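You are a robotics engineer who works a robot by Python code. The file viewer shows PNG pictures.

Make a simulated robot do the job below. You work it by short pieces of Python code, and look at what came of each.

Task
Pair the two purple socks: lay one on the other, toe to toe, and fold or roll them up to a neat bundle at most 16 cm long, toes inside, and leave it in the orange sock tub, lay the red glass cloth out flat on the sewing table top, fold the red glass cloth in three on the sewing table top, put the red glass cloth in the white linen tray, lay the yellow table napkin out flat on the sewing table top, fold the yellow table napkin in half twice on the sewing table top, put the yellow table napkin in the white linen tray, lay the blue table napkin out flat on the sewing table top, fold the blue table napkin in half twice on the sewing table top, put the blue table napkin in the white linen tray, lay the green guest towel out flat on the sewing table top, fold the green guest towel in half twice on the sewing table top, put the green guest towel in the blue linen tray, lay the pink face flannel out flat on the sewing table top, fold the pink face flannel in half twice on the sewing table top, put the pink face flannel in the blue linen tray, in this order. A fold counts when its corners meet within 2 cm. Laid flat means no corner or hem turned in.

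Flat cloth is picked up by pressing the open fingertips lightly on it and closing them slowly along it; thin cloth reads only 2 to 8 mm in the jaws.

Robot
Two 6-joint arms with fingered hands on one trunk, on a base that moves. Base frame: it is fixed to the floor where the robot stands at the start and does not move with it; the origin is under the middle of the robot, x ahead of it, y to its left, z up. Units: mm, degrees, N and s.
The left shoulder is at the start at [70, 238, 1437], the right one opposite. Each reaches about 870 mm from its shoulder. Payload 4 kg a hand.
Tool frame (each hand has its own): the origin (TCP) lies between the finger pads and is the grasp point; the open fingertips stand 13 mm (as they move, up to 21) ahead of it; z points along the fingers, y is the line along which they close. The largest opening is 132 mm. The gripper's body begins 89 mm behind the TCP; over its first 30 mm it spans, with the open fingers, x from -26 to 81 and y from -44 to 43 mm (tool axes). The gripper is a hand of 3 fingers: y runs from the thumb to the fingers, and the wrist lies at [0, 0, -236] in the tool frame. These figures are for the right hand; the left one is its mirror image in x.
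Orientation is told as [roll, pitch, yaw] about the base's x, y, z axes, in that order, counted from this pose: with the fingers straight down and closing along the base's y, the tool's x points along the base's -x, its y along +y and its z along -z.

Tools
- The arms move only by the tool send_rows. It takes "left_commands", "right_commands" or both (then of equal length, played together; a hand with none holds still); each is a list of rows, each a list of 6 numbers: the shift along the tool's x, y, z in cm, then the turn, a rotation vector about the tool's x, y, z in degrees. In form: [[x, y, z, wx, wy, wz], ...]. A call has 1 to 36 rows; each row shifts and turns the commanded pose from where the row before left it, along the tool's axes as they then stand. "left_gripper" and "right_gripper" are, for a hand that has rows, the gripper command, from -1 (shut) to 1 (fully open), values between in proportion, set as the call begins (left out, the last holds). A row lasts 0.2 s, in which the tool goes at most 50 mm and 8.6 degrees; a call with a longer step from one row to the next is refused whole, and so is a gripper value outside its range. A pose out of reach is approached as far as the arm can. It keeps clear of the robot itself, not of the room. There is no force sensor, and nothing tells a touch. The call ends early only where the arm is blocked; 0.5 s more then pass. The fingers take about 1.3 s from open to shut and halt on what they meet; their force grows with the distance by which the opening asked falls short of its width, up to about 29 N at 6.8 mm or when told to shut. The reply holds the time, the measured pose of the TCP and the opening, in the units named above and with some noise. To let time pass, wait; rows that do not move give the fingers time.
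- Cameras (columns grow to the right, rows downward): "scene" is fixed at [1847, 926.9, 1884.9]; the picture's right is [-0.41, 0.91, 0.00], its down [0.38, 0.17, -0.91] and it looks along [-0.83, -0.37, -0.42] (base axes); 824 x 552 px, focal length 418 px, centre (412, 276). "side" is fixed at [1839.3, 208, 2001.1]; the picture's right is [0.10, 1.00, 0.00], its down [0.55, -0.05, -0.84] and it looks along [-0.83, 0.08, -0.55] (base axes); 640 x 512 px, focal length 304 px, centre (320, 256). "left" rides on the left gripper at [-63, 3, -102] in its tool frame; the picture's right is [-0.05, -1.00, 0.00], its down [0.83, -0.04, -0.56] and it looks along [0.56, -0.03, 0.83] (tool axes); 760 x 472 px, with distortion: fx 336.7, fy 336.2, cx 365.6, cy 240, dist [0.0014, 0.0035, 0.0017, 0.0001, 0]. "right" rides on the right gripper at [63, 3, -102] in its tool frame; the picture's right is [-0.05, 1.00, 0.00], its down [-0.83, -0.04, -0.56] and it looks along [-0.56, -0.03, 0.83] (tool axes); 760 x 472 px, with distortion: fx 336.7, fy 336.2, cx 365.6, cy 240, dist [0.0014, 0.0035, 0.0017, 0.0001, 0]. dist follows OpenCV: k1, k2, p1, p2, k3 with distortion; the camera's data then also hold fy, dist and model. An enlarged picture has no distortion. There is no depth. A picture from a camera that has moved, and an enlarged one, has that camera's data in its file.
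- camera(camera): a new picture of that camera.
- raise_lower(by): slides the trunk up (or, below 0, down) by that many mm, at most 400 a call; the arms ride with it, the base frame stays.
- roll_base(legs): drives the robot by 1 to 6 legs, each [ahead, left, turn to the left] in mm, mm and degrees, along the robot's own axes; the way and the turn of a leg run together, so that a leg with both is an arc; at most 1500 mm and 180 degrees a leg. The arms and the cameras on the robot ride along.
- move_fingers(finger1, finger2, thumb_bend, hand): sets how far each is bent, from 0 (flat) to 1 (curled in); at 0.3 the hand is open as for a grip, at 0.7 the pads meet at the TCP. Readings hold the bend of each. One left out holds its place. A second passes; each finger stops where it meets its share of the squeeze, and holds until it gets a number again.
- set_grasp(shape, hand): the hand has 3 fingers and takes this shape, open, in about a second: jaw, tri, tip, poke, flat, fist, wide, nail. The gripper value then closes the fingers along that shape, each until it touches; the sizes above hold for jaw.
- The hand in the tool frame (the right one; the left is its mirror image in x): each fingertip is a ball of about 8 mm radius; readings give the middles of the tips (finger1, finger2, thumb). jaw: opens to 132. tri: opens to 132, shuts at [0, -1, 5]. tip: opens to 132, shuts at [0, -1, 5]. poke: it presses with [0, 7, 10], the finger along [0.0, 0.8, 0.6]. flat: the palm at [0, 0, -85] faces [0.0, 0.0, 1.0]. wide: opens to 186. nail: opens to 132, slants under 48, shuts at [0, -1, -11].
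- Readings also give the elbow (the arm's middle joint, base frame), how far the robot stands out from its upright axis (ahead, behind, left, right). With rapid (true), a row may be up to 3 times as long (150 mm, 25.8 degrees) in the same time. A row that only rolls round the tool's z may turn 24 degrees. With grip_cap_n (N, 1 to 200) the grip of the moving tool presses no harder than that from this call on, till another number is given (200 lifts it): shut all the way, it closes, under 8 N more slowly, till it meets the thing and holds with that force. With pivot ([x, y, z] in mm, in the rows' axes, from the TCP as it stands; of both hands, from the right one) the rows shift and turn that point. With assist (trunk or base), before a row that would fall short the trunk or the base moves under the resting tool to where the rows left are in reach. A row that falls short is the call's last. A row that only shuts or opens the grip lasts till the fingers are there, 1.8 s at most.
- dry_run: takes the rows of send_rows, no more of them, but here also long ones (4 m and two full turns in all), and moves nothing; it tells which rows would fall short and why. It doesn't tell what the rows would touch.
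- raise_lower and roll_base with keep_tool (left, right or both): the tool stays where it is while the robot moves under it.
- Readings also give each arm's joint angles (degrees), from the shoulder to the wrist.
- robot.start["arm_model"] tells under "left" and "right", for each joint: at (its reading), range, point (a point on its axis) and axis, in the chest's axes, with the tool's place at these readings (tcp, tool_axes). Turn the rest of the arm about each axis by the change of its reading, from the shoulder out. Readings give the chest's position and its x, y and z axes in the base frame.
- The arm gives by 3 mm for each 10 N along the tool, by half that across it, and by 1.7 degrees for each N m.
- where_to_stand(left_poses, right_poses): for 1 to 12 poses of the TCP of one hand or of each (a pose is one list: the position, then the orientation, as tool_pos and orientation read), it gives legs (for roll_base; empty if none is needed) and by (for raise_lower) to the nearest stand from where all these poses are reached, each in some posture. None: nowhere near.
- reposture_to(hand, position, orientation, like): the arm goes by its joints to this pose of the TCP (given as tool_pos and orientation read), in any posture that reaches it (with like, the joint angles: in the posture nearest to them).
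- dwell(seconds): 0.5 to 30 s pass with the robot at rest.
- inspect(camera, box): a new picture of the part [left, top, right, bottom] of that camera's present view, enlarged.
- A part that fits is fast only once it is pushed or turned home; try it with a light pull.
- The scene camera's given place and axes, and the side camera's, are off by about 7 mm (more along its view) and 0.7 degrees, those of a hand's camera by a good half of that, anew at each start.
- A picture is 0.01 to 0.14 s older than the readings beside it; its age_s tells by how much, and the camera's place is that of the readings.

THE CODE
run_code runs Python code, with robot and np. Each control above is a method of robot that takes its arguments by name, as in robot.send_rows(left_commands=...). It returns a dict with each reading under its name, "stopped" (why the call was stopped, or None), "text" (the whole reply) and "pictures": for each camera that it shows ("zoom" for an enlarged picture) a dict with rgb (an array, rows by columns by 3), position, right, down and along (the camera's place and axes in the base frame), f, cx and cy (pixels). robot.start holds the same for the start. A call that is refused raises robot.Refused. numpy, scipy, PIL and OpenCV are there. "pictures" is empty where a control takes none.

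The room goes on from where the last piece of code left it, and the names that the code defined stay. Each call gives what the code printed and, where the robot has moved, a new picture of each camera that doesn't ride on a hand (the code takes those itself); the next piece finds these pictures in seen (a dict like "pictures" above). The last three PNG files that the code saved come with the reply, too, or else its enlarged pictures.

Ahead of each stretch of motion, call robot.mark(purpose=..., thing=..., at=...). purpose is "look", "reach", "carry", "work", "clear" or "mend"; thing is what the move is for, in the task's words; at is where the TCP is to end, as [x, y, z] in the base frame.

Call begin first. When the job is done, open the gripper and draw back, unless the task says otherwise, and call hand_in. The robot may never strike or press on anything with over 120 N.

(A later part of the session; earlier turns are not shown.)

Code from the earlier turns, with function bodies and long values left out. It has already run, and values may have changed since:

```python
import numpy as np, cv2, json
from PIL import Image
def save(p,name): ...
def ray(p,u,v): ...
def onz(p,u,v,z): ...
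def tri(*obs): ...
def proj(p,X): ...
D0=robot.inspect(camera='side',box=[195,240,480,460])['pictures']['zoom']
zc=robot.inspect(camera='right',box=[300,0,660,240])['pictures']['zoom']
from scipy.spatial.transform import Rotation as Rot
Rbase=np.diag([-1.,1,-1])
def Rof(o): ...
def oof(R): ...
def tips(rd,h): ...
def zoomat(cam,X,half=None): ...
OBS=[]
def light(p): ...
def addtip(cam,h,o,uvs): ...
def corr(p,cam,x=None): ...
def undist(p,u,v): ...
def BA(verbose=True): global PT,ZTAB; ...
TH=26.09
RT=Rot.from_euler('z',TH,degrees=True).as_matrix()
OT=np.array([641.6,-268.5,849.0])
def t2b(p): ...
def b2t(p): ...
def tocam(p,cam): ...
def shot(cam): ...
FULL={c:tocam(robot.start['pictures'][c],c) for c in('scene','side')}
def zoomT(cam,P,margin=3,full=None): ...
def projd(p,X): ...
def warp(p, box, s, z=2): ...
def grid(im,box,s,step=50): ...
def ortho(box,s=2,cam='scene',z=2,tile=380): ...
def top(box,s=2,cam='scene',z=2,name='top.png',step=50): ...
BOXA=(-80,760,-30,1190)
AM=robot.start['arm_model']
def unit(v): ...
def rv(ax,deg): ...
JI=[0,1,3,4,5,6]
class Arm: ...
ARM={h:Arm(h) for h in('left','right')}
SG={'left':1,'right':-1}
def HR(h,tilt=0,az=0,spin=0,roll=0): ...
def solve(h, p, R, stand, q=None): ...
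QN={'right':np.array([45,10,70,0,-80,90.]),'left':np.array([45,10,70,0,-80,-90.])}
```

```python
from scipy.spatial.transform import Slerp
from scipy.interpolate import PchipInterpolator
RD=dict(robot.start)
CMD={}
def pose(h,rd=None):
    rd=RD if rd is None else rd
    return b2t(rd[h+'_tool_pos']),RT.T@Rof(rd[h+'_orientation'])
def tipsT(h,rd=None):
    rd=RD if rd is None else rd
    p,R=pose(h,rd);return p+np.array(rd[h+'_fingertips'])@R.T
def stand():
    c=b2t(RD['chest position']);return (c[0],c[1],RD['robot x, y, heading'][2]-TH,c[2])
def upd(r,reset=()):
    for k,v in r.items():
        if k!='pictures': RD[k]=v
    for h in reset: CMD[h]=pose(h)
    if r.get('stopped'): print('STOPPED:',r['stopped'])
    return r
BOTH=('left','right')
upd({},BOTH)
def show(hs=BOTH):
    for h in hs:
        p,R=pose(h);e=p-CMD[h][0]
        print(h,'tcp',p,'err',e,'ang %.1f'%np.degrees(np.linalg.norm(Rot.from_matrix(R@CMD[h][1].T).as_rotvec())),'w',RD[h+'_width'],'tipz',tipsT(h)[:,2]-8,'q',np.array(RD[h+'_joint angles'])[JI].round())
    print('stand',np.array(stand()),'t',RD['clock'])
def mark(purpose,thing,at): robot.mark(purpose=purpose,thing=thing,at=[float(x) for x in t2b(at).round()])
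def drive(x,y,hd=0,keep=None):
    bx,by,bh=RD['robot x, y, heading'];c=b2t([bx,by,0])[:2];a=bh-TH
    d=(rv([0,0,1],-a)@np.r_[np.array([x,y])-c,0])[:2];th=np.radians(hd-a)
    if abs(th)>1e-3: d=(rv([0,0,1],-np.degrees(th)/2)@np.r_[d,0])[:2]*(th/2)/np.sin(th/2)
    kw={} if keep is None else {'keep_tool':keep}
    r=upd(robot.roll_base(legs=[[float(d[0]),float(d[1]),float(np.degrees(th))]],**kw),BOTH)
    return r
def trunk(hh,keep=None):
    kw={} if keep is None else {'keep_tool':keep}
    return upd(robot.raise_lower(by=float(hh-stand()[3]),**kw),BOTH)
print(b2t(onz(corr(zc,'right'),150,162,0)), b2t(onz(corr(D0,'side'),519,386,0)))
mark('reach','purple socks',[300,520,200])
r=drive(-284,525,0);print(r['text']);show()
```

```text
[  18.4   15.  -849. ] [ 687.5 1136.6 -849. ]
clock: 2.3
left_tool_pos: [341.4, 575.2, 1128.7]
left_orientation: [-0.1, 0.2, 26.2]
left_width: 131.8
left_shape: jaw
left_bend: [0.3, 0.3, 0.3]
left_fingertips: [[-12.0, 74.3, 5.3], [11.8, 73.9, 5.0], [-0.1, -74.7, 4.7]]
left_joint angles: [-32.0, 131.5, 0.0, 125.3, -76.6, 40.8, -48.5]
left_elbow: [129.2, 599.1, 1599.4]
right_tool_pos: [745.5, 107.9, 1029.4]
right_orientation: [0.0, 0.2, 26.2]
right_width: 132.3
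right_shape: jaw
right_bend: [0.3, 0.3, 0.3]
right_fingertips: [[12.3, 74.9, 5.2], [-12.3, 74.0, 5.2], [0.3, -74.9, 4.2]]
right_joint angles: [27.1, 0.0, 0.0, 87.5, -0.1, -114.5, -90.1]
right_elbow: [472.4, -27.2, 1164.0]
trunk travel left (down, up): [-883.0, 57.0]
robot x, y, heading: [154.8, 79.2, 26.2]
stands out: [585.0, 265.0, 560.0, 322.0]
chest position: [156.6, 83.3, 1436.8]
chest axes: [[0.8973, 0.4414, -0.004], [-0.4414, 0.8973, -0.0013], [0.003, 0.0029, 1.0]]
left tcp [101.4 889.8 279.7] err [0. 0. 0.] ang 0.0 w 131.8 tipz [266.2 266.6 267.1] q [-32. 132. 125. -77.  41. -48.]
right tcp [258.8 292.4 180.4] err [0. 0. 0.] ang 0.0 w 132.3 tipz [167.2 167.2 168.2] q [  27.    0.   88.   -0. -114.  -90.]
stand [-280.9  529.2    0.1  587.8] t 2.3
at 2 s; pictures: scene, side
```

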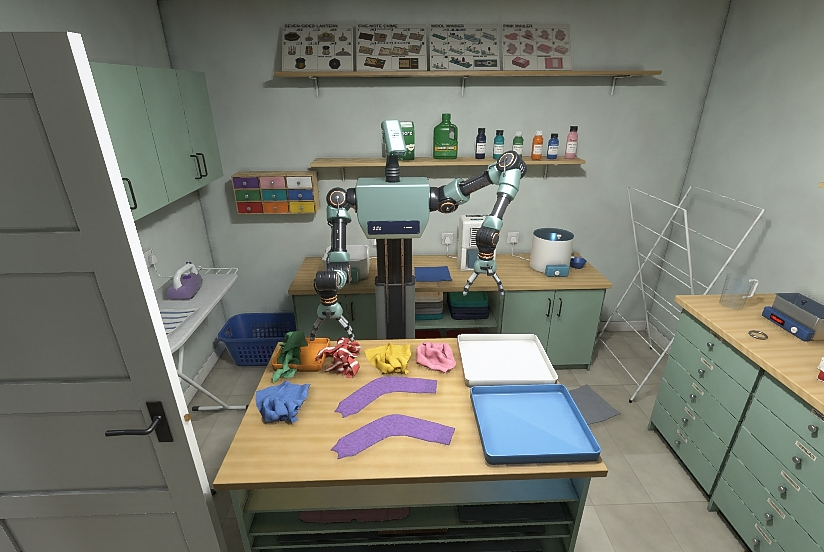

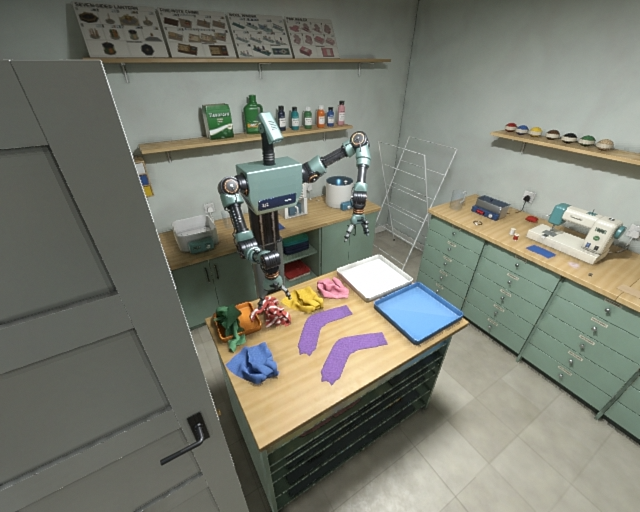

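```python
pr=robot.camera(camera='right')['pictures']['right'];save(pr,'r.png');R1=pr
pl=robot.camera(camera='left')['pictures']['left'];save(pl,'l.png');L1=pl
for hh in (240,270,300):
  for t in (45,50,55):
    s=stand()[:3]+(hh,)
    o=[]
    for h,y,az in (('right',385,12),('left',675,12)):
        for x in range(640,500,-2):
            q,e,P=solve(h,[x,y,10],HR(h,t,az,0,12),s)
            if e<.5 and q[2]>16: break
        o.append((x,q.round().tolist(),P[2].round().tolist()))
    print(hh,t,o)
```

```text
240 45 [(584, [75.0, -8.0, 17.0, -10.0, -47.0, 84.0], [100.0, 338.0, 189.0]), (582, [73.0, -8.0, 21.0, -10.0, -49.0, 83.0], [97.0, 720.0, 179.0])]
240 50 [(596, [74.0, -8.0, 18.0, -9.0, -41.0, 83.0], [99.0, 335.0, 181.0]), (594, [72.0, -8.0, 21.0, -8.0, -42.0, 82.0], [96.0, 723.0, 171.0])]
240 55 [(606, [72.0, -7.0, 18.0, -7.0, -34.0, 81.0], [98.0, 332.0, 172.0]), (604, [70.0, -7.0, 21.0, -7.0, -36.0, 81.0], [95.0, 726.0, 163.0])]
270 45 [(580, [72.0, -8.0, 17.0, -11.0, -44.0, 85.0], [97.0, 338.0, 203.0]), (578, [70.0, -8.0, 21.0, -10.0, -46.0, 84.0], [94.0, 720.0, 194.0])]
270 50 [(590, [69.0, -8.0, 21.0, -9.0, -40.0, 83.0], [94.0, 335.0, 187.0]), (590, [70.0, -8.0, 19.0, -9.0, -39.0, 83.0], [94.0, 723.0, 191.0])]
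270 55 [(600, [69.0, -7.0, 19.0, -8.0, -32.0, 82.0], [93.0, 332.0, 183.0]), (600, [69.0, -7.0, 17.0, -7.0, -31.0, 81.0], [93.0, 726.0, 188.0])]
300 45 [(574, [69.0, -8.0, 19.0, -11.0, -42.0, 85.0], [92.0, 338.0, 214.0]), (574, [69.0, -8.0, 18.0, -11.0, -42.0, 85.0], [93.0, 720.0, 218.0])]
300 50 [(584, [67.0, -8.0, 20.0, -10.0, -37.0, 84.0], [89.0, 335.0, 203.0]), (584, [67.0, -8.0, 19.0, -10.0, -36.0, 83.0], [90.0, 723.0, 207.0])]
300 55 [(594, [67.0, -7.0, 17.0, -9.0, -28.0, 83.0], [91.0, 332.0, 205.0]), (592, [65.0, -7.0, 20.0, -8.0, -30.0, 82.0], [87.0, 726.0, 196.0])]
at 2 s; pictures: r.png, l.png
```

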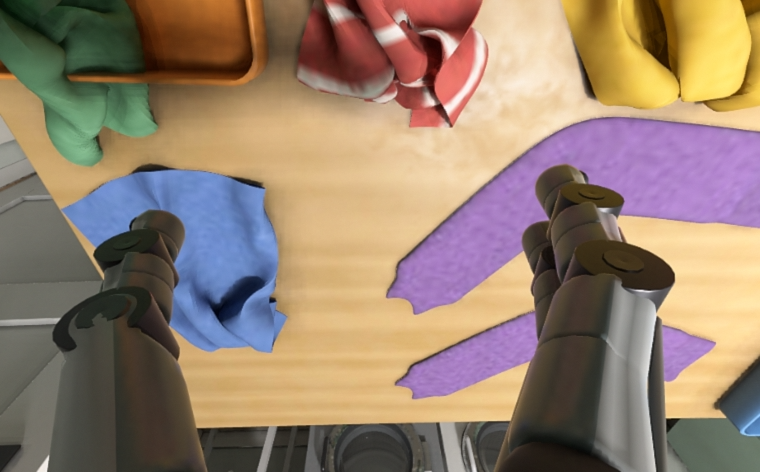

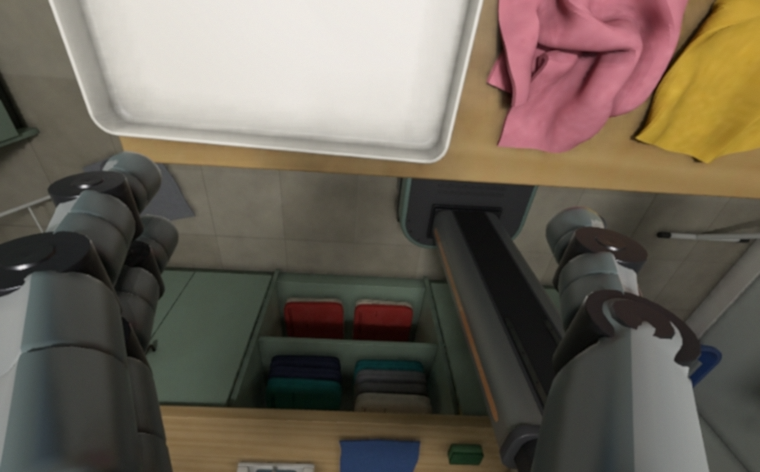

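```python
for k,q in {'s1a':(386,296),'s1b':(415,315),'s2a':(394,384),'s2b':(413,399),'s2c':(716,344)}.items():
    print(k,projd(corr(R1,'right'),PT[k]),q)
    OBS.append(('right',light(R1),q[0],q[1],k,1.2))
rr=BA()
def repost(h,p,R,qseed=None):
    q,e,P=solve(h,p,R,stand(),qseed)
    assert e<1,(q,e)
    like=[q[0],q[1],0,q[2],q[3],q[4],q[5]]
    r=upd(robot.reposture_to(hand=h,position=t2b(p).tolist(),orientation=oof(RT@R).tolist(),like=[float(x) for x in like]),(h,))
    return r
GP={'right':np.array([565,405,378.]),'left':np.array([560,660,378.])}
for h in ('right','left'):
    mark('reach','purple socks',GP[h])
    try: repost(h,GP[h],HR(h,45,15,0,6))
    except robot.Refused as e: print(h,e)
show()
```

```text
s1a [388.4 297.2] (386, 296)
s1b [417.2 315.4] (415, 315)
s2a [397.6 386.4] (394, 384)
s2b [415.5 400.4] (413, 399)
s2c [725.1 343.8] (716, 344)
zt 849.2299620679337 +- 1.443477711848385 rms 0.2729583417024977
scene [0.55, 0.35, 0.36, -0.62, 1.28, -6.21]
side [-0.05, 0.29, -0.19, -0.33, 1.12, 3.91]
left [0.0, 0.0, -0.0, -0.0, -0.0, 0.0]
right [-0.05, 0.4, -0.19, 3.01, 0.16, -4.64]
left tcp [560.6 659.8 378.3] err [0. 0. 0.] ang 0.0 w 131.8 tipz [382.8 366.3 359.2] q [ 64.  -8.  44.  -1. -63.  78.]
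right tcp [565.7 404.1 378.5] err [ 0.  -0.9  1.3] ang 0.0 w 132.3 tipz [383.3 366.  359.9] q [ 66.  -8.  40.  -2. -61.  79.]
stand [-282.1  527.4    0.1  589.3] t 16.0
at 16 s; pictures: scene, side
```

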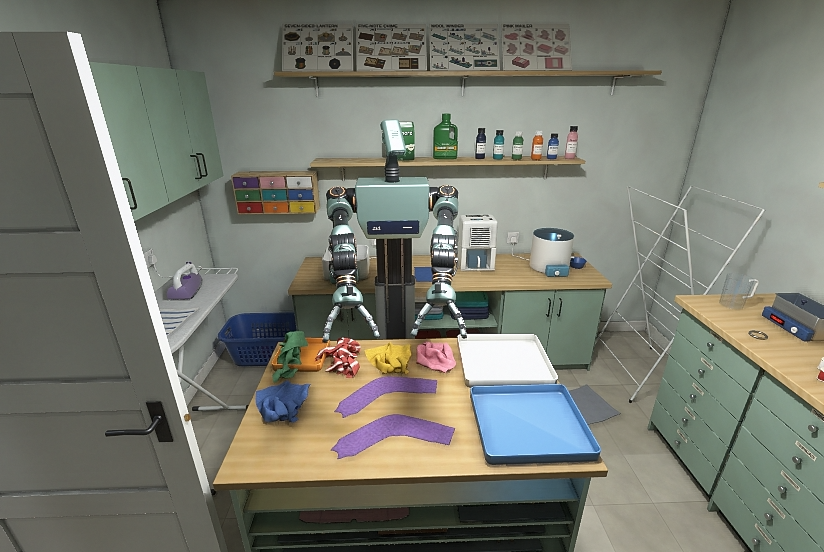

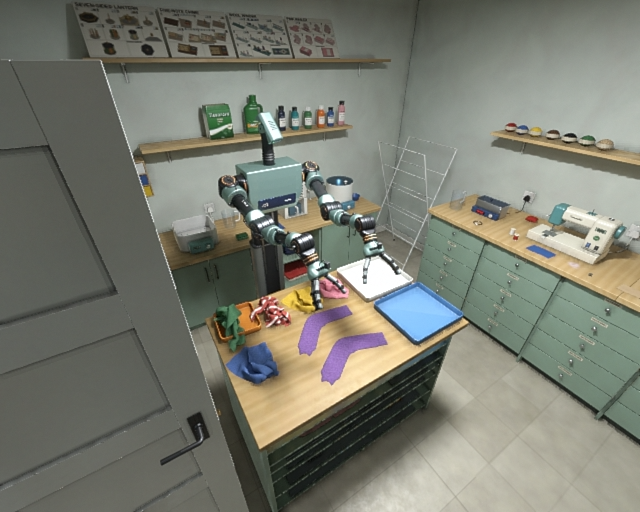

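```python
R2=robot.camera(camera='right')['pictures']['right'];L2=robot.camera(camera='left')['pictures']['left']
save(R2,'r.png');save(L2,'l.png')
RD2=dict(RD)
for k in PT:
    print(k,projd(corr(R2,'right'),PT[k]),projd(corr(L2,'left'),PT[k]))
```

```text
cFL [-125.    54.3] [ 52.3 248.2]
cFR [613.7 237.8] [781.   68.5]
cNR [577.4 879.2] [1215.2  717.2]
s1a [389.6 372.4] [648.8 296.3]
s1b [371.4 345. ] [616.3 280.1]
s1c [ 72.4 437. ] [408.5 486.5]
s1d [106.8 374.9] [403.2 419.6]
s2a [406.5 254.1] [594.8 183.8]
s2b [394.6 227.8] [569.  166.1]
s2c [121.1 238.6] [339.8 297.4]
s2d [159.2 195.8] [348.3 244.5]
at 16 s; pictures: r.png, l.png
```

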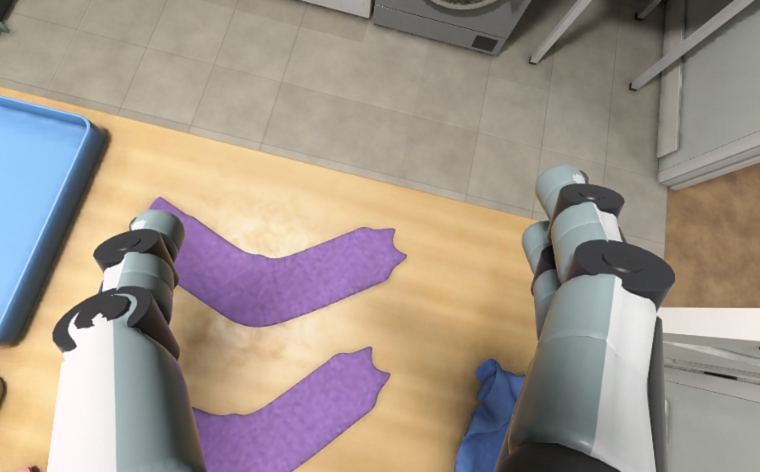

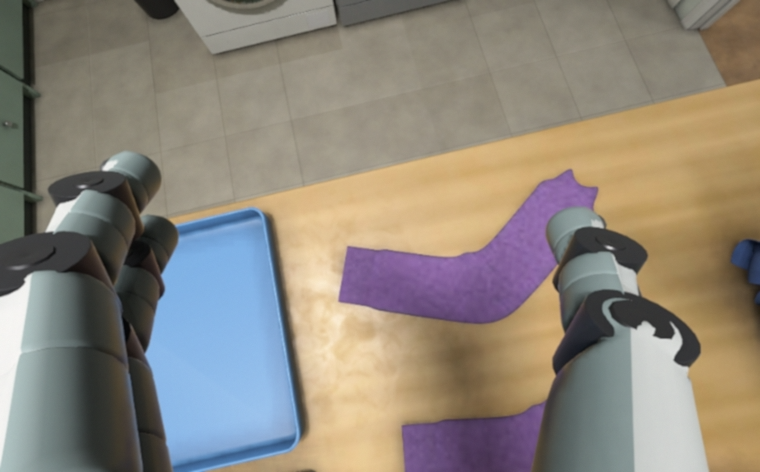

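```python
for k,q in {'s1a':(390,373),'s1b':(371,347),'s2a':(407,256),'s2b':(395,229),'s2d':(160,196)}.items(): OBS.append(('right',light(R2),q[0],q[1],k,1.2))
for k,q in {'s1d':(402,425),'s2a':(598,187),'s2b':(571,169),'s2c':(338,301),'s2d':(347,246)}.items(): OBS.append(('left',light(L2),q[0],q[1],k,1.2))
for h,p in (('right',R2),('left',L2)): print(h,projd(corr(p,h),tips(RD2,h)))
rr=BA()
for h,p in (('right',R2),('left',L2)): print(h,projd(corr(p,h),tips(RD2,h)))
FULL={c:tocam(robot.start['pictures'][c],c) for c in('scene','side')}
def ang(Ra,Rb): return np.degrees(np.linalg.norm(Rot.from_matrix(Ra.T@Rb).as_rotvec()))
def plan(W,v=40,w=7.5,ease=True,smooth=True,nmin=1,start=None):
    """W: {hand:[(p,R),...]} equal counts. returns {hand:[(p,R) per row]}"""
    hs=list(W);K=len(W[hs[0]])
    start=CMD if start is None else start
    S={h:[start[h]]+[(np.asarray(p,float),R) for p,R in W[h]] for h in hs}
    vv=np.broadcast_to(v,(K,))
    seg=[max(0.05,max(max(np.linalg.norm(S[h][i+1][0]-S[h][i][0])/vv[i],ang(S[h][i][1],S[h][i+1][1])/w) for h in hs)) for i in range(K)]
    T=np.r_[0,np.cumsum(seg)]
    tt=np.linspace(0,T[-1],600);D={}
    for h in hs:
        Pp=np.array([s[0] for s in S[h]])
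        pp=PchipInterpolator(T,Pp)(tt) if (smooth and K>1) else np.stack([np.interp(tt,T,Pp[:,j]) for j in range(3)],1)
        sl=Slerp(T,Rot.from_matrix([s[1] for s in S[h]]));rr_=sl(tt)
        D[h]=(pp,sl,np.linalg.norm(np.diff(pp,axis=0),axis=1),np.degrees((rr_[:-1].inv()*rr_[1:]).magnitude()))
    vl=vv[np.clip(np.searchsorted(T,tt[1:])-1,0,K-1)]
    c=np.r_[0,np.cumsum(np.max([np.maximum(D[h][2]/vl,D[h][3]/w) for h in hs],0)+1e-9)]
    L=c[-1]
    if ease and L>1.5:
        n=max(nmin,int(np.ceil(L+1.0)));wt=np.ones(n);wt[0]=.55;wt[-1]=.45
    else:
        n=max(nmin,int(np.ceil(L-1e-3)));wt=np.ones(n)
    s=np.cumsum(wt)/wt.sum()*L;ts=np.clip(np.interp(s,c,tt),0,T[-1]);ts[-1]=T[-1]
    return {h:[(np.array([np.interp(t,tt,D[h][0][:,j]) for j in range(3)]),D[h][1](t).as_matrix()) for t in ts] for h in hs}
def rows_of(h,path,start=None):
    p,R=CMD[h] if start is None else start;out=[]
    for p2,R2_ in path:
        out.append([float(x) for x in np.r_[R.T@(p2-p)/10,np.degrees(Rot.from_matrix(R.T@R2_).as_rotvec())]]);p,R=p2,R2_
    return out
def clearance(P):
    c=1e9
    for pp in np.linspace(P[2],P[4],8): c=min(c,(pp[2] if pp[0]>0 else np.hypot(pp[0],max(pp[2],0)))-55)
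    return c
def check(PL,s=None,q0=None,verbose=False):
    s=stand() if s is None else s;ok=True;Q={}
    for h,path in PL.items():
        q=np.array(RD[h+'_joint angles'])[JI] if q0 is None else q0[h]
        we=0;cl=1e9;mg=1e9;dq=0;q5=1e9
        for p,R in path:
            q2,e,P=solve(h,p,R,s,q);dq=max(dq,np.abs(q2-q).max());q=q2
            we=max(we,e);cl=min(cl,clearance(P));rg=ARM[h].rng;mg=min(mg,np.min(np.minimum(q-rg[:,0],rg[:,1]-q)));q5=min(q5,abs(q[4]))
        Q[h]=q
        bad=we>1 or cl<10
        if bad or verbose: print(h,'rows',len(path),'ikerr %.1f clear %.0f margin %.0f maxdq %.0f min|q5| %.0f'%(we,cl,mg,dq,q5),'q',q.round())
        ok&=not bad
    return ok,Q
def gv(wd): return float(np.clip(wd/66-1,-1,1))
def run(PL,grip=None,force=False,**kw):
    if not force:
        ok,_=check(PL)
        assert ok,'path fails my check'
    n=len(next(iter(PL.values())))
    for a in range(0,n,36):
        args=dict(kw)
        for h in PL:
            args[h+'_commands']=rows_of(h,PL[h][a:a+36])
            if grip and h in grip and a==0: args[h+'_gripper']=gv(grip[h])
        r=upd(robot.send_rows(**args))
        for h in PL: CMD[h]=PL[h][min(a+36,n)-1]
        if r.get('stopped'):
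            for h in PL: CMD[h]=pose(h)
            raise RuntimeError('stopped: '+str(r['text'])[:600])
    return r
def go(W,grip=None,v=40,w=7.5,ease=True,smooth=True,nmin=1,**kw): return run(plan(W,v,w,ease,smooth,nmin),grip,**kw)
mark('reach','purple socks',[562,530,70])
trunk(285);show()
```

```text
right [[560.3 173.4]
 [540.9 231.7]
 [157.2 221.3]]
left [[148.8 170. ]
 [168.5 229. ]
 [561.5 219.6]]
zt 848.7262899873958 +- 1.0115486943794783 rms 0.2919304533742861
scene [0.53, 0.36, 0.37, -0.81, 0.8, -6.01]
side [-0.06, 0.33, -0.19, -1.61, 0.81, 4.13]
left [0.13, -0.0, -0.26, 1.22, -1.76, 6.12]
right [0.01, 0.38, -0.27, 2.69, -0.4, -5.06]
right [[560.7 175.8]
 [541.3 233.7]
 [158.9 222.8]]
left [[133.4 171.3]
 [155.3 233.1]
 [568.2 225.1]]
left tcp [559.  660.   73.7] err [0. 0. 0.] ang 0.0 w 131.8 tipz [78.3 61.8 54.5] q [ 64.  -8.  44.  -1. -63.  78.]
right tcp [563.1 403.6  74.2] err [0. 0. 0.] ang 0.0 w 132.3 tipz [79.  61.7 55.6] q [ 66.  -8.  40.  -2. -61.  79.]
stand [-281.2  528.1    0.1  283.5] t 20.2
at 20 s; pictures: scene, side
```

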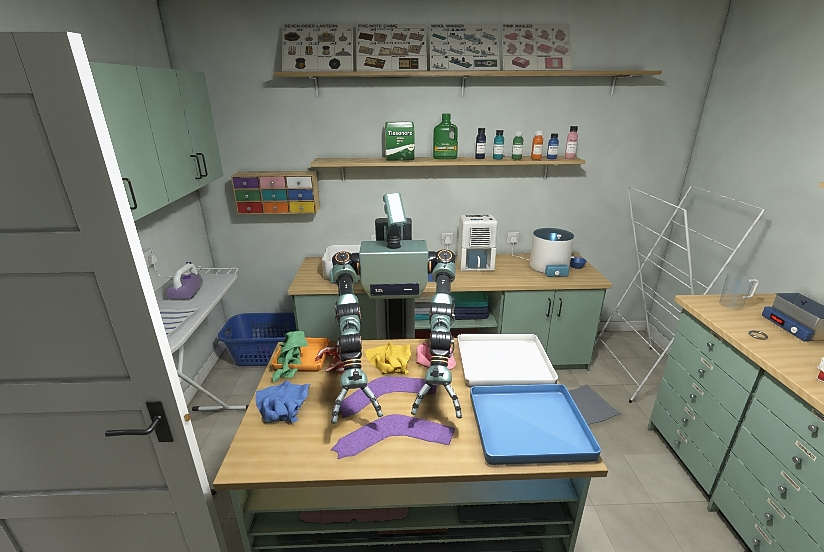

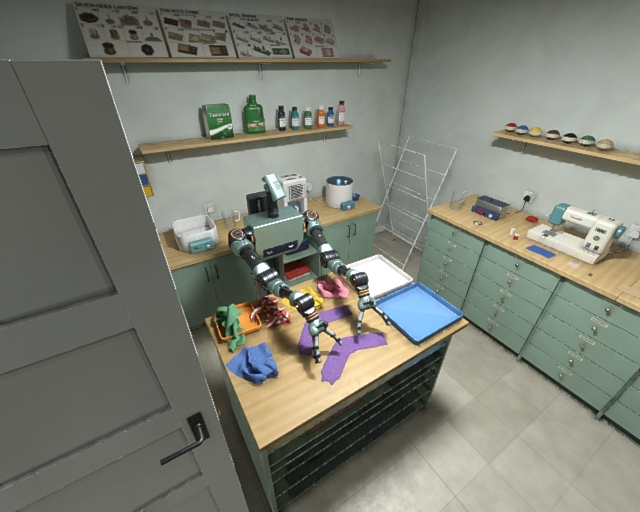

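```python
mark('reach','purple socks',[565,530,20])
go({'right':[([570,408,36],HR('right',45,15,0,7))],'left':[([568,660,36],HR('left',45,15,0,7))]},grip={'left':56,'right':48},v=15,nmin=4)
show()
TIPS=[]
def logtips():
    for h in BOTH:
        TIPS.append((h,RD[h+'_width'],np.array(RD[h+'_fingertips']),RD[h+'_bend']));print(h,RD[h+'_width'],RD[h+'_fingertips'],RD[h+'_bend'])
logtips()
def hands(name='h.png',hs=BOTH):
    P={h:shot(h) for h in hs}
    Image.fromarray(np.hstack([P[h]['rgb'] for h in hs])).save(name);return P
def near(P,half=90,name='n.png',cams=('scene','side')):
    P=np.atleast_2d(np.asarray(P,float));lo=P.min(0)-half;hi=P.max(0)+half;lo[2]=max(lo[2],-5)
    C=np.array([[a,b,c] for a in(lo[0],hi[0]) for b in(lo[1],hi[1]) for c in(lo[2],hi[2])])
    Z={c:zoomT(c,C,0) for c in cams}
    H=max(z['rgb'].shape[0] for z in Z.values())
    Image.fromarray(np.hstack([np.pad(z['rgb'],((0,H-z['rgb'].shape[0]),(0,0),(0,0))) for z in Z.values()])).save(name);return Z
HP=hands();Z=near([pose('left')[0],pose('right')[0]])
```

```text
left tcp [569.3 660.8  35. ] err [ 1.3  0.8 -1. ] ang 0.5 w 51.8 tipz [35.5 18.5 20.1] q [ 65.  -8.  34.  -2. -54.  79.]
right tcp [571.7 408.6  34. ] err [ 1.7  0.6 -2. ] ang 0.4 w 44.8 tipz [34.6 17.9 19.2] q [ 67.  -9.  31.  -3. -52.  80.]
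stand [-281.   528.1    0.1  283.4] t 22.2
left 51.8 [[-12.1, 32.3, 5.3], [12.3, 33.0, 5.1], [0.2, -36.2, 3.8]] [0.55, 0.55, 0.54]
right 44.8 [[12.3, 27.6, 4.7], [-11.4, 27.8, 4.7], [-0.1, -33.0, 4.1]] [0.58, 0.58, 0.55]
at 22 s; pictures: scene, side, h.png, n.png
```

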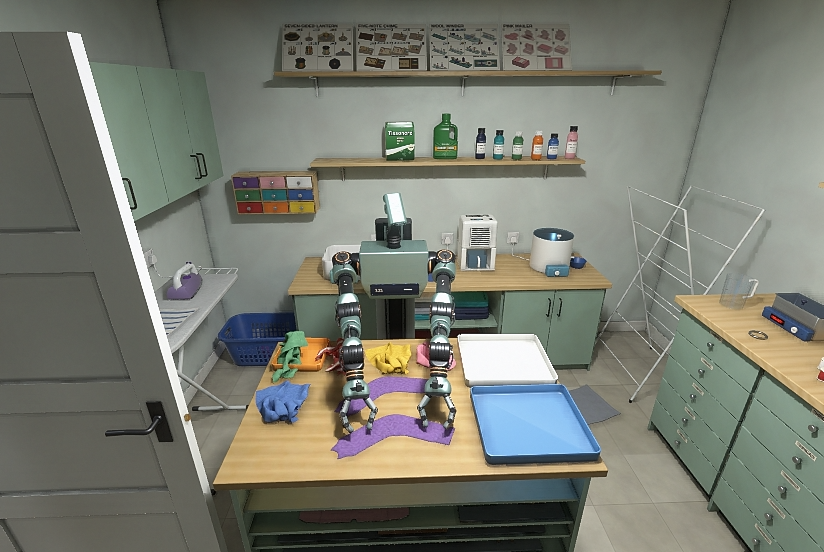

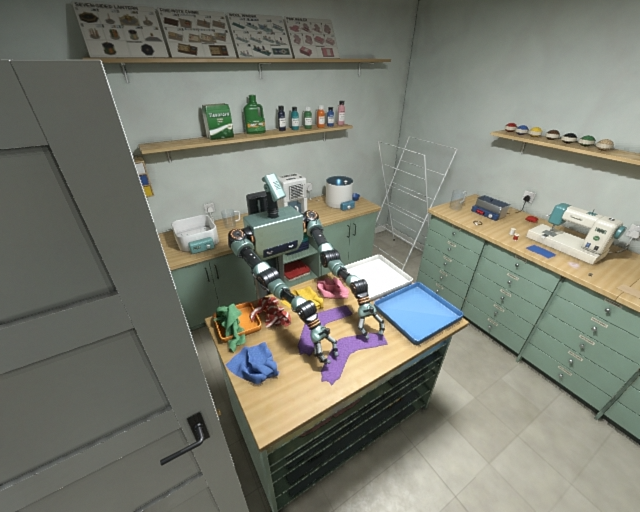

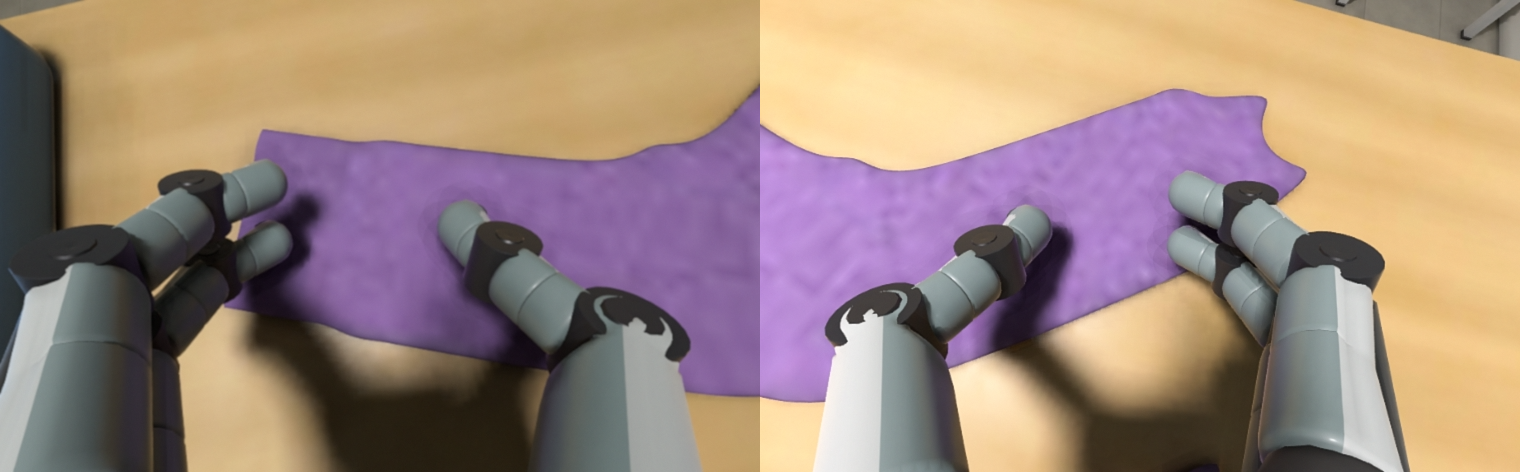

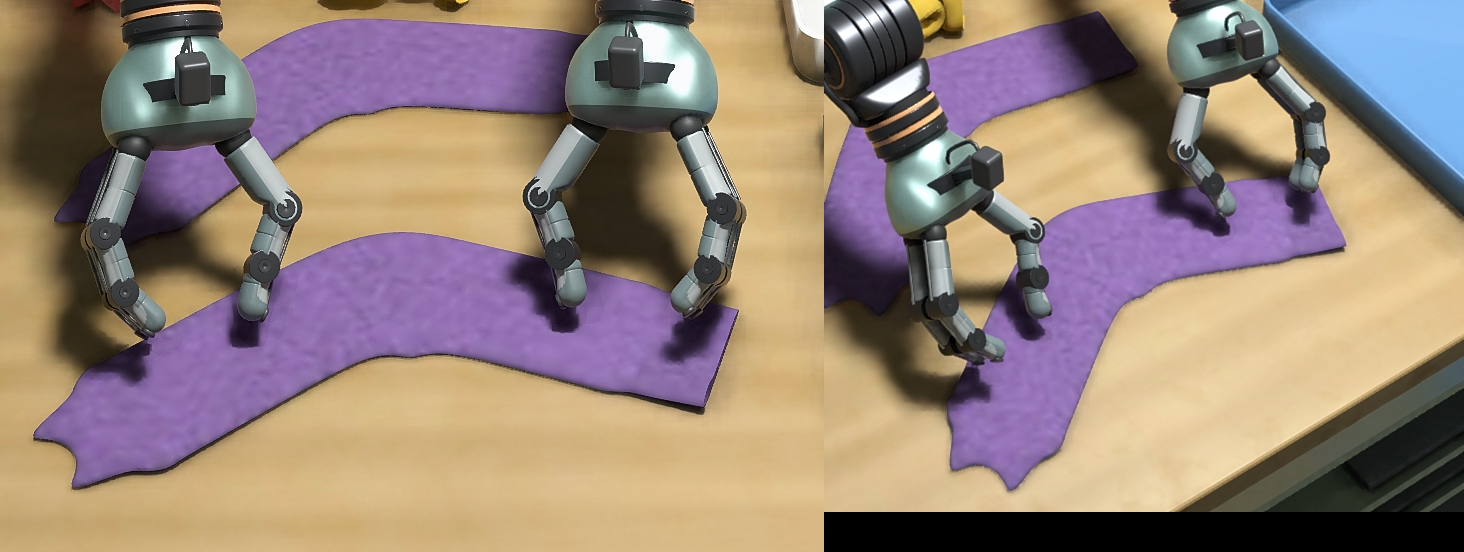

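```python
mark('reach','purple socks',[572,530,18])
go({'right':[([575,412,20],HR('right',45,15,0,8))],'left':[([569,657,19],HR('left',45,15,0,7))]},v=8,nmin=3)
show();logtips()
Z=near([pose('left')[0],pose('right')[0]],60,cams=('scene',))
```

```text
left tcp [569.6 656.6  19.2] err [ 0.6 -0.4  0.2] ang 0.7 w 55.5 tipz [20.3  3.3  4.7] q [ 66.  -8.  31.  -2. -51.  79.]
right tcp [577.7 413.1  20. ] err [2.7 1.1 0. ] ang 0.5 w 47.4 tipz [21.7  4.3  4.7] q [ 71.  -9.  20.  -4. -45.  81.]
stand [-281.6  528.     0.1  283.5] t 24.1
left 55.5 [[-12.1, 36.0, 5.0], [11.7, 35.7, 5.2], [-0.9, -37.0, 4.2]] [0.53, 0.53, 0.53]
right 47.4 [[12.3, 31.6, 4.6], [-11.8, 31.8, 5.2], [-0.1, -33.0, 4.1]] [0.56, 0.56, 0.56]
at 24 s; pictures: scene, side, n.png
```

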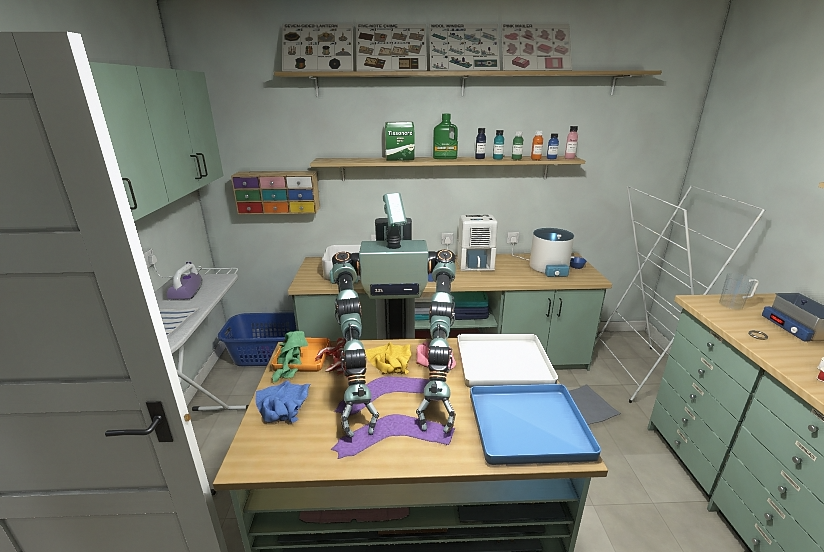

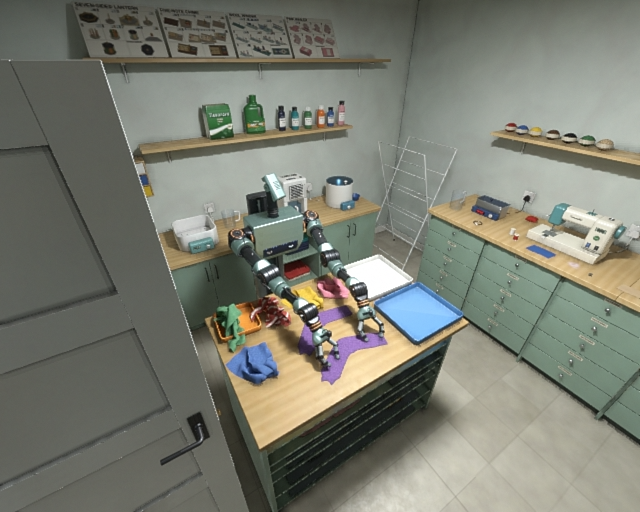

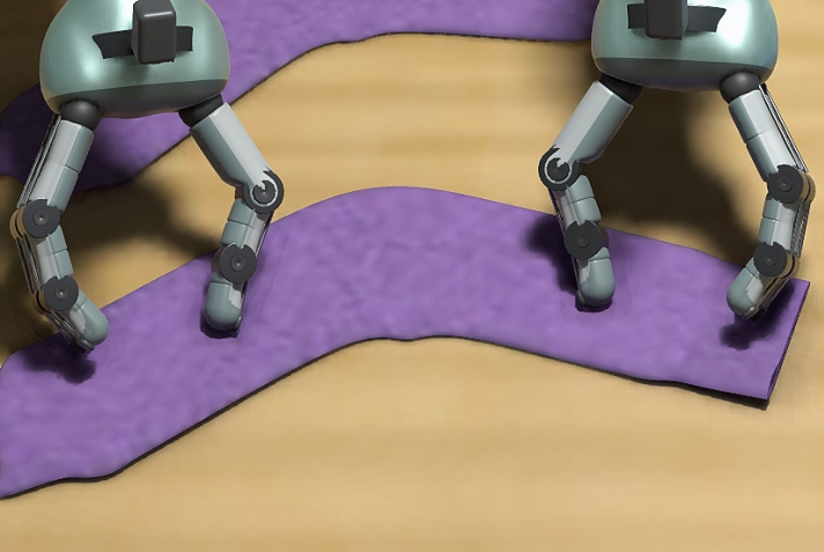

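```python
mark('work','purple socks',[490,535,15])
go({'right':[([575,412,16],HR('right',45,15,0,8))],'left':[([569,657,15.5],HR('left',45,15,0,7))]},v=3,nmin=2)
show();logtips()
```

```text
left tcp [569.8 656.5  18.8] err [ 0.8 -0.5  3.3] ang 0.8 w 56.3 tipz [20.   2.9  4.3] q [ 66.  -8.  30.  -2. -50.  79.]
right tcp [576.  414.   18.9] err [1.  2.  2.9] ang 0.7 w 47.8 tipz [20.5  3.1  3.7] q [ 73.  -9.  17.  -4. -43.  81.]
stand [-285.1  528.3    0.1  283.9] t 25.1
left 56.3 [[-12.1, 36.0, 5.0], [11.7, 35.7, 5.2], [-0.9, -37.0, 4.2]] [0.53, 0.53, 0.53]
right 47.8 [[12.3, 31.6, 4.6], [-11.8, 31.8, 5.2], [-0.1, -33.0, 4.1]] [0.56, 0.56, 0.55]
at 25 s; pictures: scene, side
```

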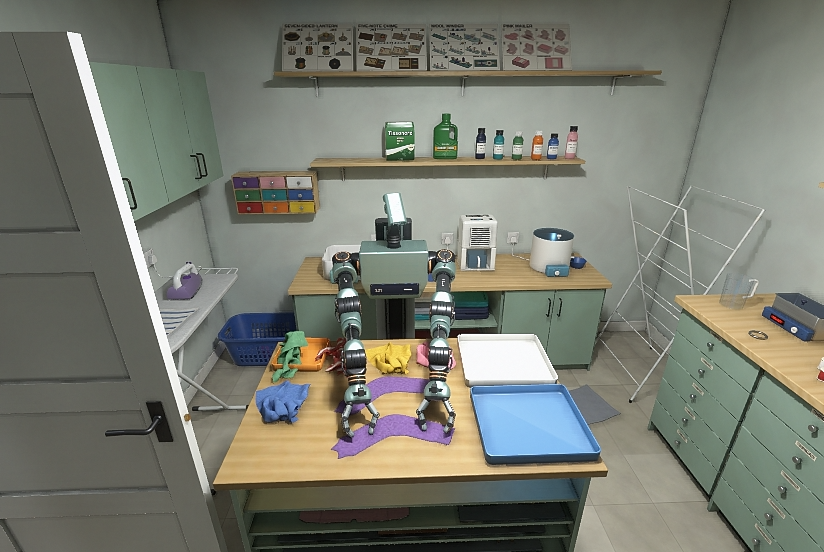

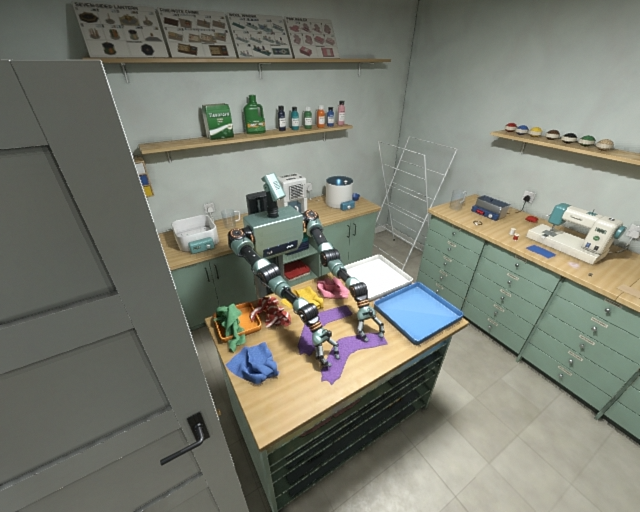

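```python
go({'right':[([493,420,16.5],HR('right',45,15,0,8))],'left':[([479,664.6,16],HR('left',45,15,0,7))]},v=16)
show()
BOXS=(230,720,260,780)
im=top(BOXS,1.5)
```

```text
left tcp [478.9 665.1  18.9] err [-0.1  0.5  2.9] ang 0.8 w 56.4 tipz [20.   3.   4.5] q [ 42. -10.  75.  -4. -71.  76.]
right tcp [492.9 421.4  19.1] err [-0.1  1.4  2.6] ang 0.8 w 47.9 tipz [20.7  3.3  3.9] q [ 45. -13.  69.  -9. -68.  77.]
stand [-284.9  528.5    0.1  283.9] t 27.0
at 27 s; pictures: scene, side, top.png
```

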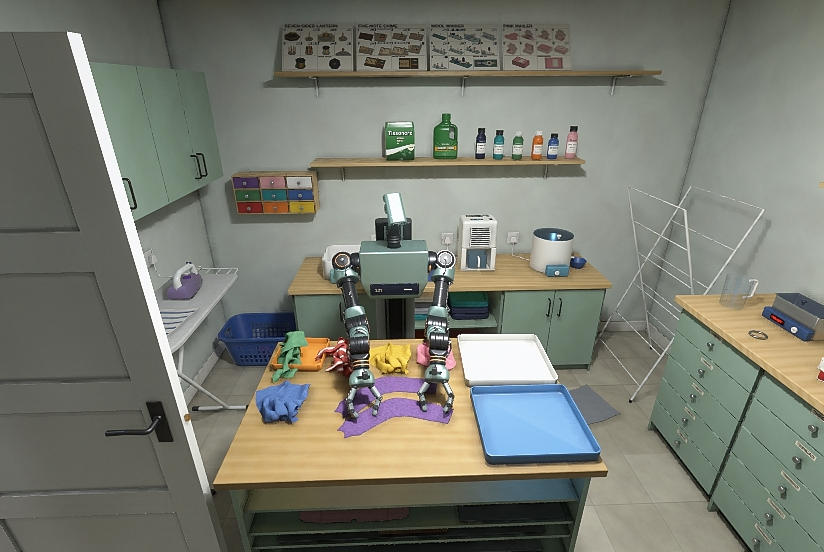

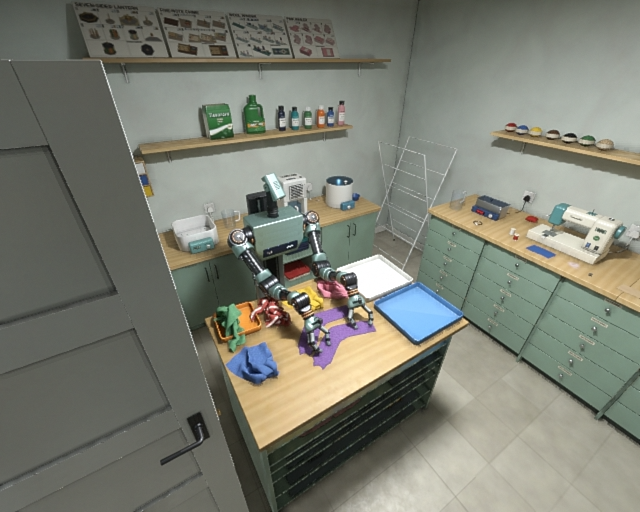

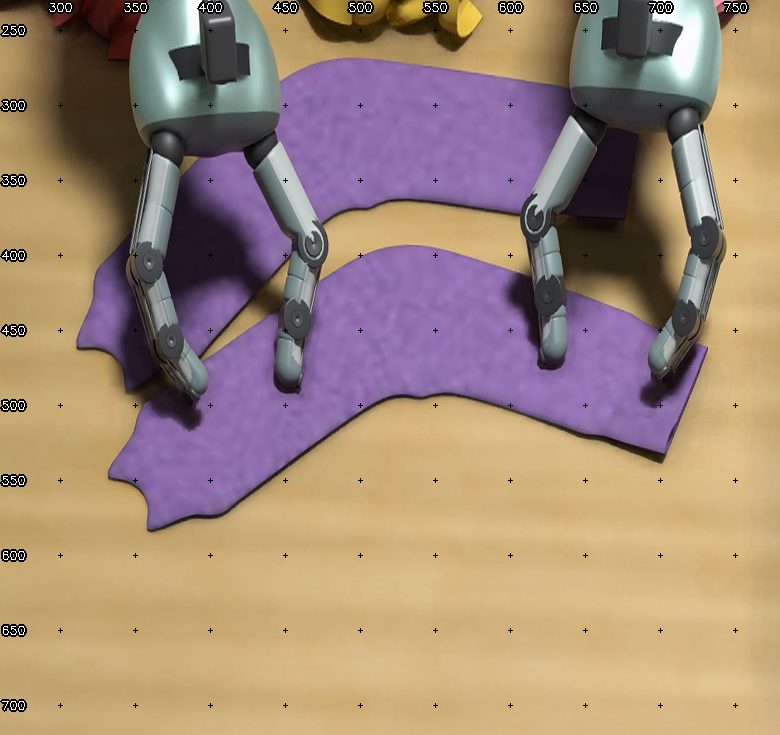

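```python
def tipmodel(h,wd):
    d=wd+17;s=SG[h]
    return np.array([[-12*s,d/2-.5,5.1],[12*s,d/2-.5,5.1],[0,-d/2-.5,4.1]])
def pinchpose(h,xy,tilt,az=0,wd=50,z=0,spin=0,lev=None):
    """pose with thumb and lower finger level (at opening lev), their undersides at z, their middle over xy when shut"""
    lev=wd-7 if lev is None else lev
    T=tipmodel(h,lev);lo,hi=-50,60
    for _ in range(30):
        m=(lo+hi)/2;R=HR(h,tilt,az,spin,m);Z=(T@R.T)[:,2]
        if Z[2]>Z[:2].min(): lo=m
        else: hi=m
    Z=(T@R.T)[:,2];c=R@np.array([0,-.5,4.6])
    return np.array([xy[0]-c[0],xy[1]-c[1],z+8-Z[2]]),R
def up(pr,dz): return (pr[0]+np.array([0,0,dz]),pr[1])
def sh(pr,d): return (pr[0]+np.array(d,float),pr[1])
g=pinchpose('right',(528,393),38,30,52,0.3)
gl=pinchpose('left',(482,664),45,15,56,0.3)
print(g[0],gl[0],CMD['left'][0],ang(gl[1],CMD['left'][1]))
mark('reach','purple socks',g[0])
go({'right':[up(CMD['right'],12),up(g,14),g]},grip={'right':52},v=[14,25,7])
show()
mark('work','purple socks',g[0])
r=run({'right':[g]*2+[pinchpose('right',(528,393),38,30,52,0.3,lev=30)],'left':[gl]*2+[pinchpose('left',(482,664),45,15,56,0.3,lev=32)]},grip={'left':0,'right':0},grip_cap_n=7)
show();logtips()
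HP=hands();Z=near([pose('left')[0],pose('right')[0]],60)
```

```text
[525.6 391.6  15.6] [478.9 664.9  15.8] [479.  664.6  16. ] 0.9290682915598144
left tcp [477.9 664.3  19. ] err [-1.1 -0.3  3. ] ang 0.8 w 55.8 tipz [20.1  3.1  4.3] q [ 42. -10.  75.  -4. -71.  76.]
right tcp [524.7 392.4  19.1] err [-0.8  0.8  3.5] ang 0.6 w 51.2 tipz [19.   3.6  3.4] q [ 59.  -5.  47.   9. -69.  60.]
stand [-285.6  528.3    0.1  284. ] t 28.9
left tcp [478.6 664.2  19.9] err [-0.3 -0.5  4.1] ang 1.1 w 38.8 tipz [21.5  4.7  3.4] q [ 41. -12.  76.  -8. -70.  74.]
right tcp [524.9 393.9  21.1] err [-0.6  2.2  5.5] ang 0.7 w 31.1 tipz [20.4  5.8  5.9] q [ 58.  -6.  48.   7. -68.  60.]
stand [-285.5  527.6    0.1  284.3] t 30.0
left 38.8 [[-12.3, 23.7, 4.6], [11.6, 26.5, 5.1], [0.2, -29.4, 4.8]] [0.6, 0.59, 0.57]
right 31.1 [[11.6, 22.5, 4.5], [-11.6, 21.1, 4.7], [0.3, -26.2, 4.1]] [0.62, 0.61, 0.59]
at 31 s; pictures: scene, side, h.png, n.png
```

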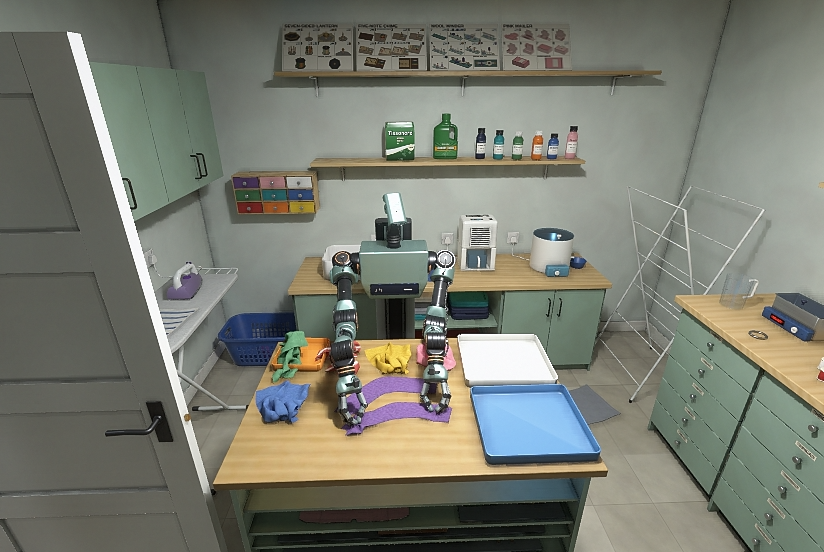

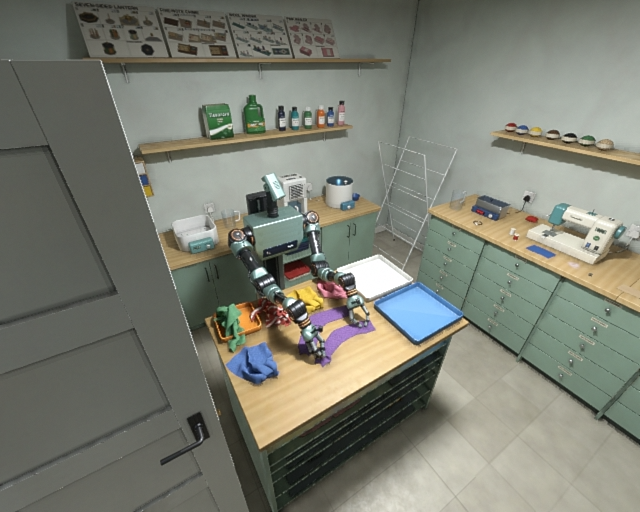

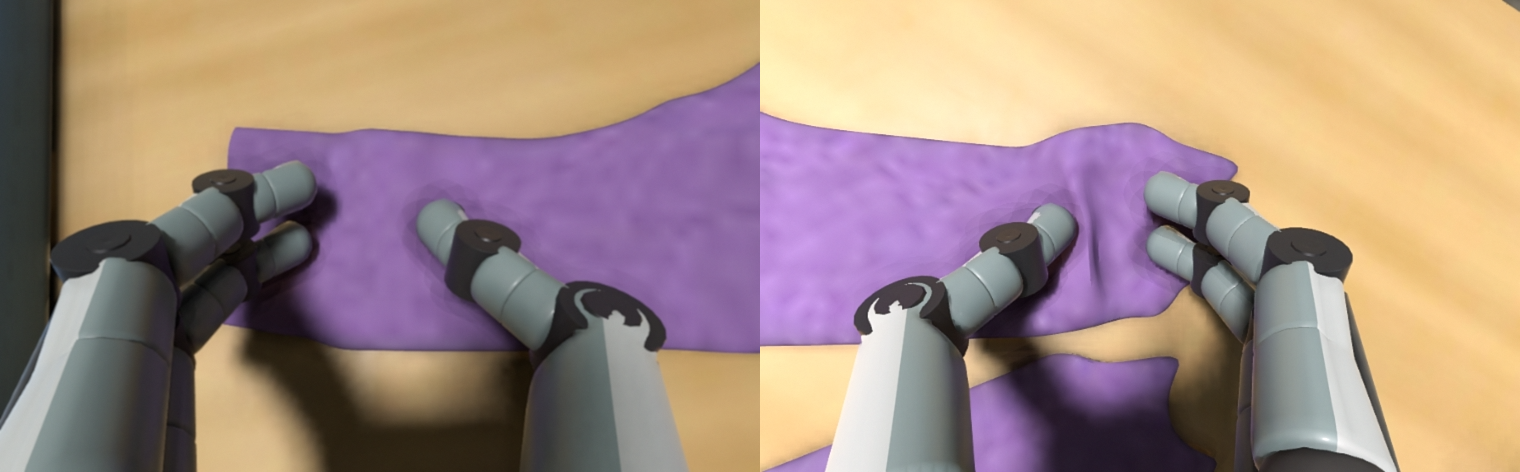

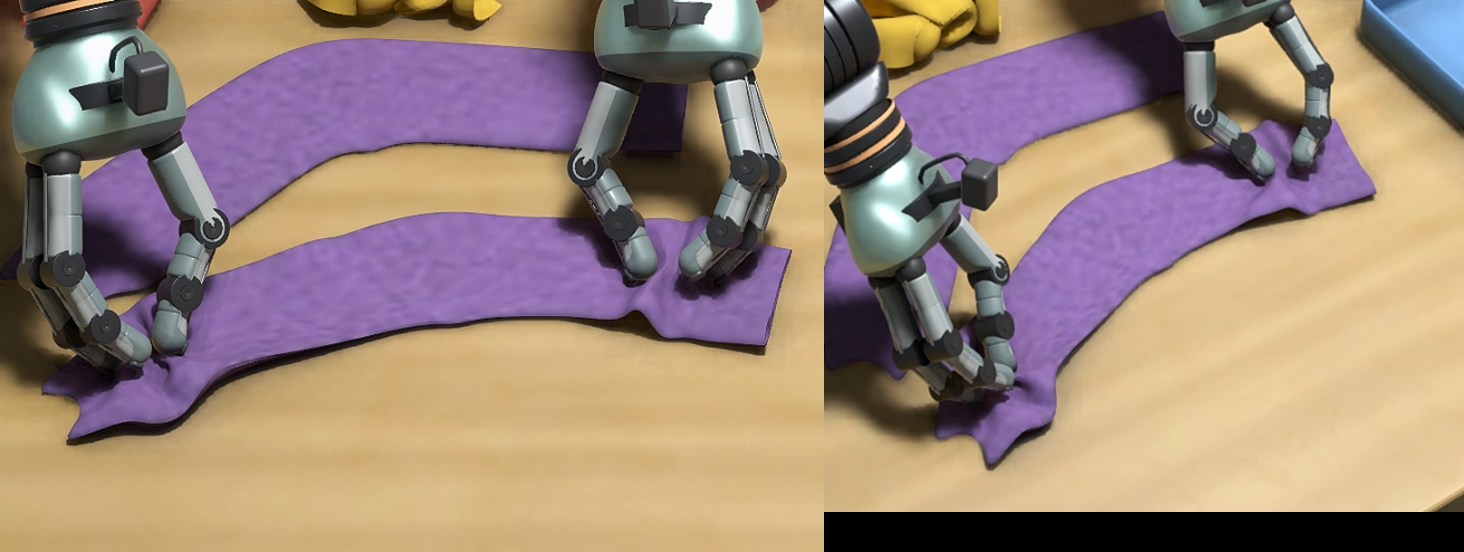

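```python
gr=pinchpose('right',(520,407),38,30,52,2.5,lev=24);gl=pinchpose('left',(479,652),45,15,56,2.0,lev=26)
go({'right':[gr],'left':[gl]},v=6,nmin=4,grip={'left':0,'right':0},grip_cap_n=20)
show();logtips()
HP=hands();Z=near([pose('left')[0],pose('right')[0]],60)
```

```text
left tcp [475.5 654.5  22.3] err [-0.3  1.8  4.9] ang 0.6 w 0.0 tipz [18.5  2.6 11.1] q [ 41. -14.  76. -13. -70.  74.]
right tcp [517.7 406.1  21.1] err [0.2 0.4 3.3] ang 0.7 w 0.0 tipz [16.3  3.  11.3] q [ 56.  -8.  53.   3. -70.  61.]
stand [-284.9  527.8    0.1  282.7] t 33.7
left 0.0 [[-12.2, 1.1, 6.7], [12.1, 7.8, 7.2], [0.1, -0.7, 4.3]] [0.72, 0.69, 0.7]
right 0.0 [[12.1, 1.0, 5.8], [-11.6, 3.0, 4.7], [0.7, -0.7, 2.7]] [0.72, 0.72, 0.7]
at 34 s; pictures: scene, side, h.png, n.png
```

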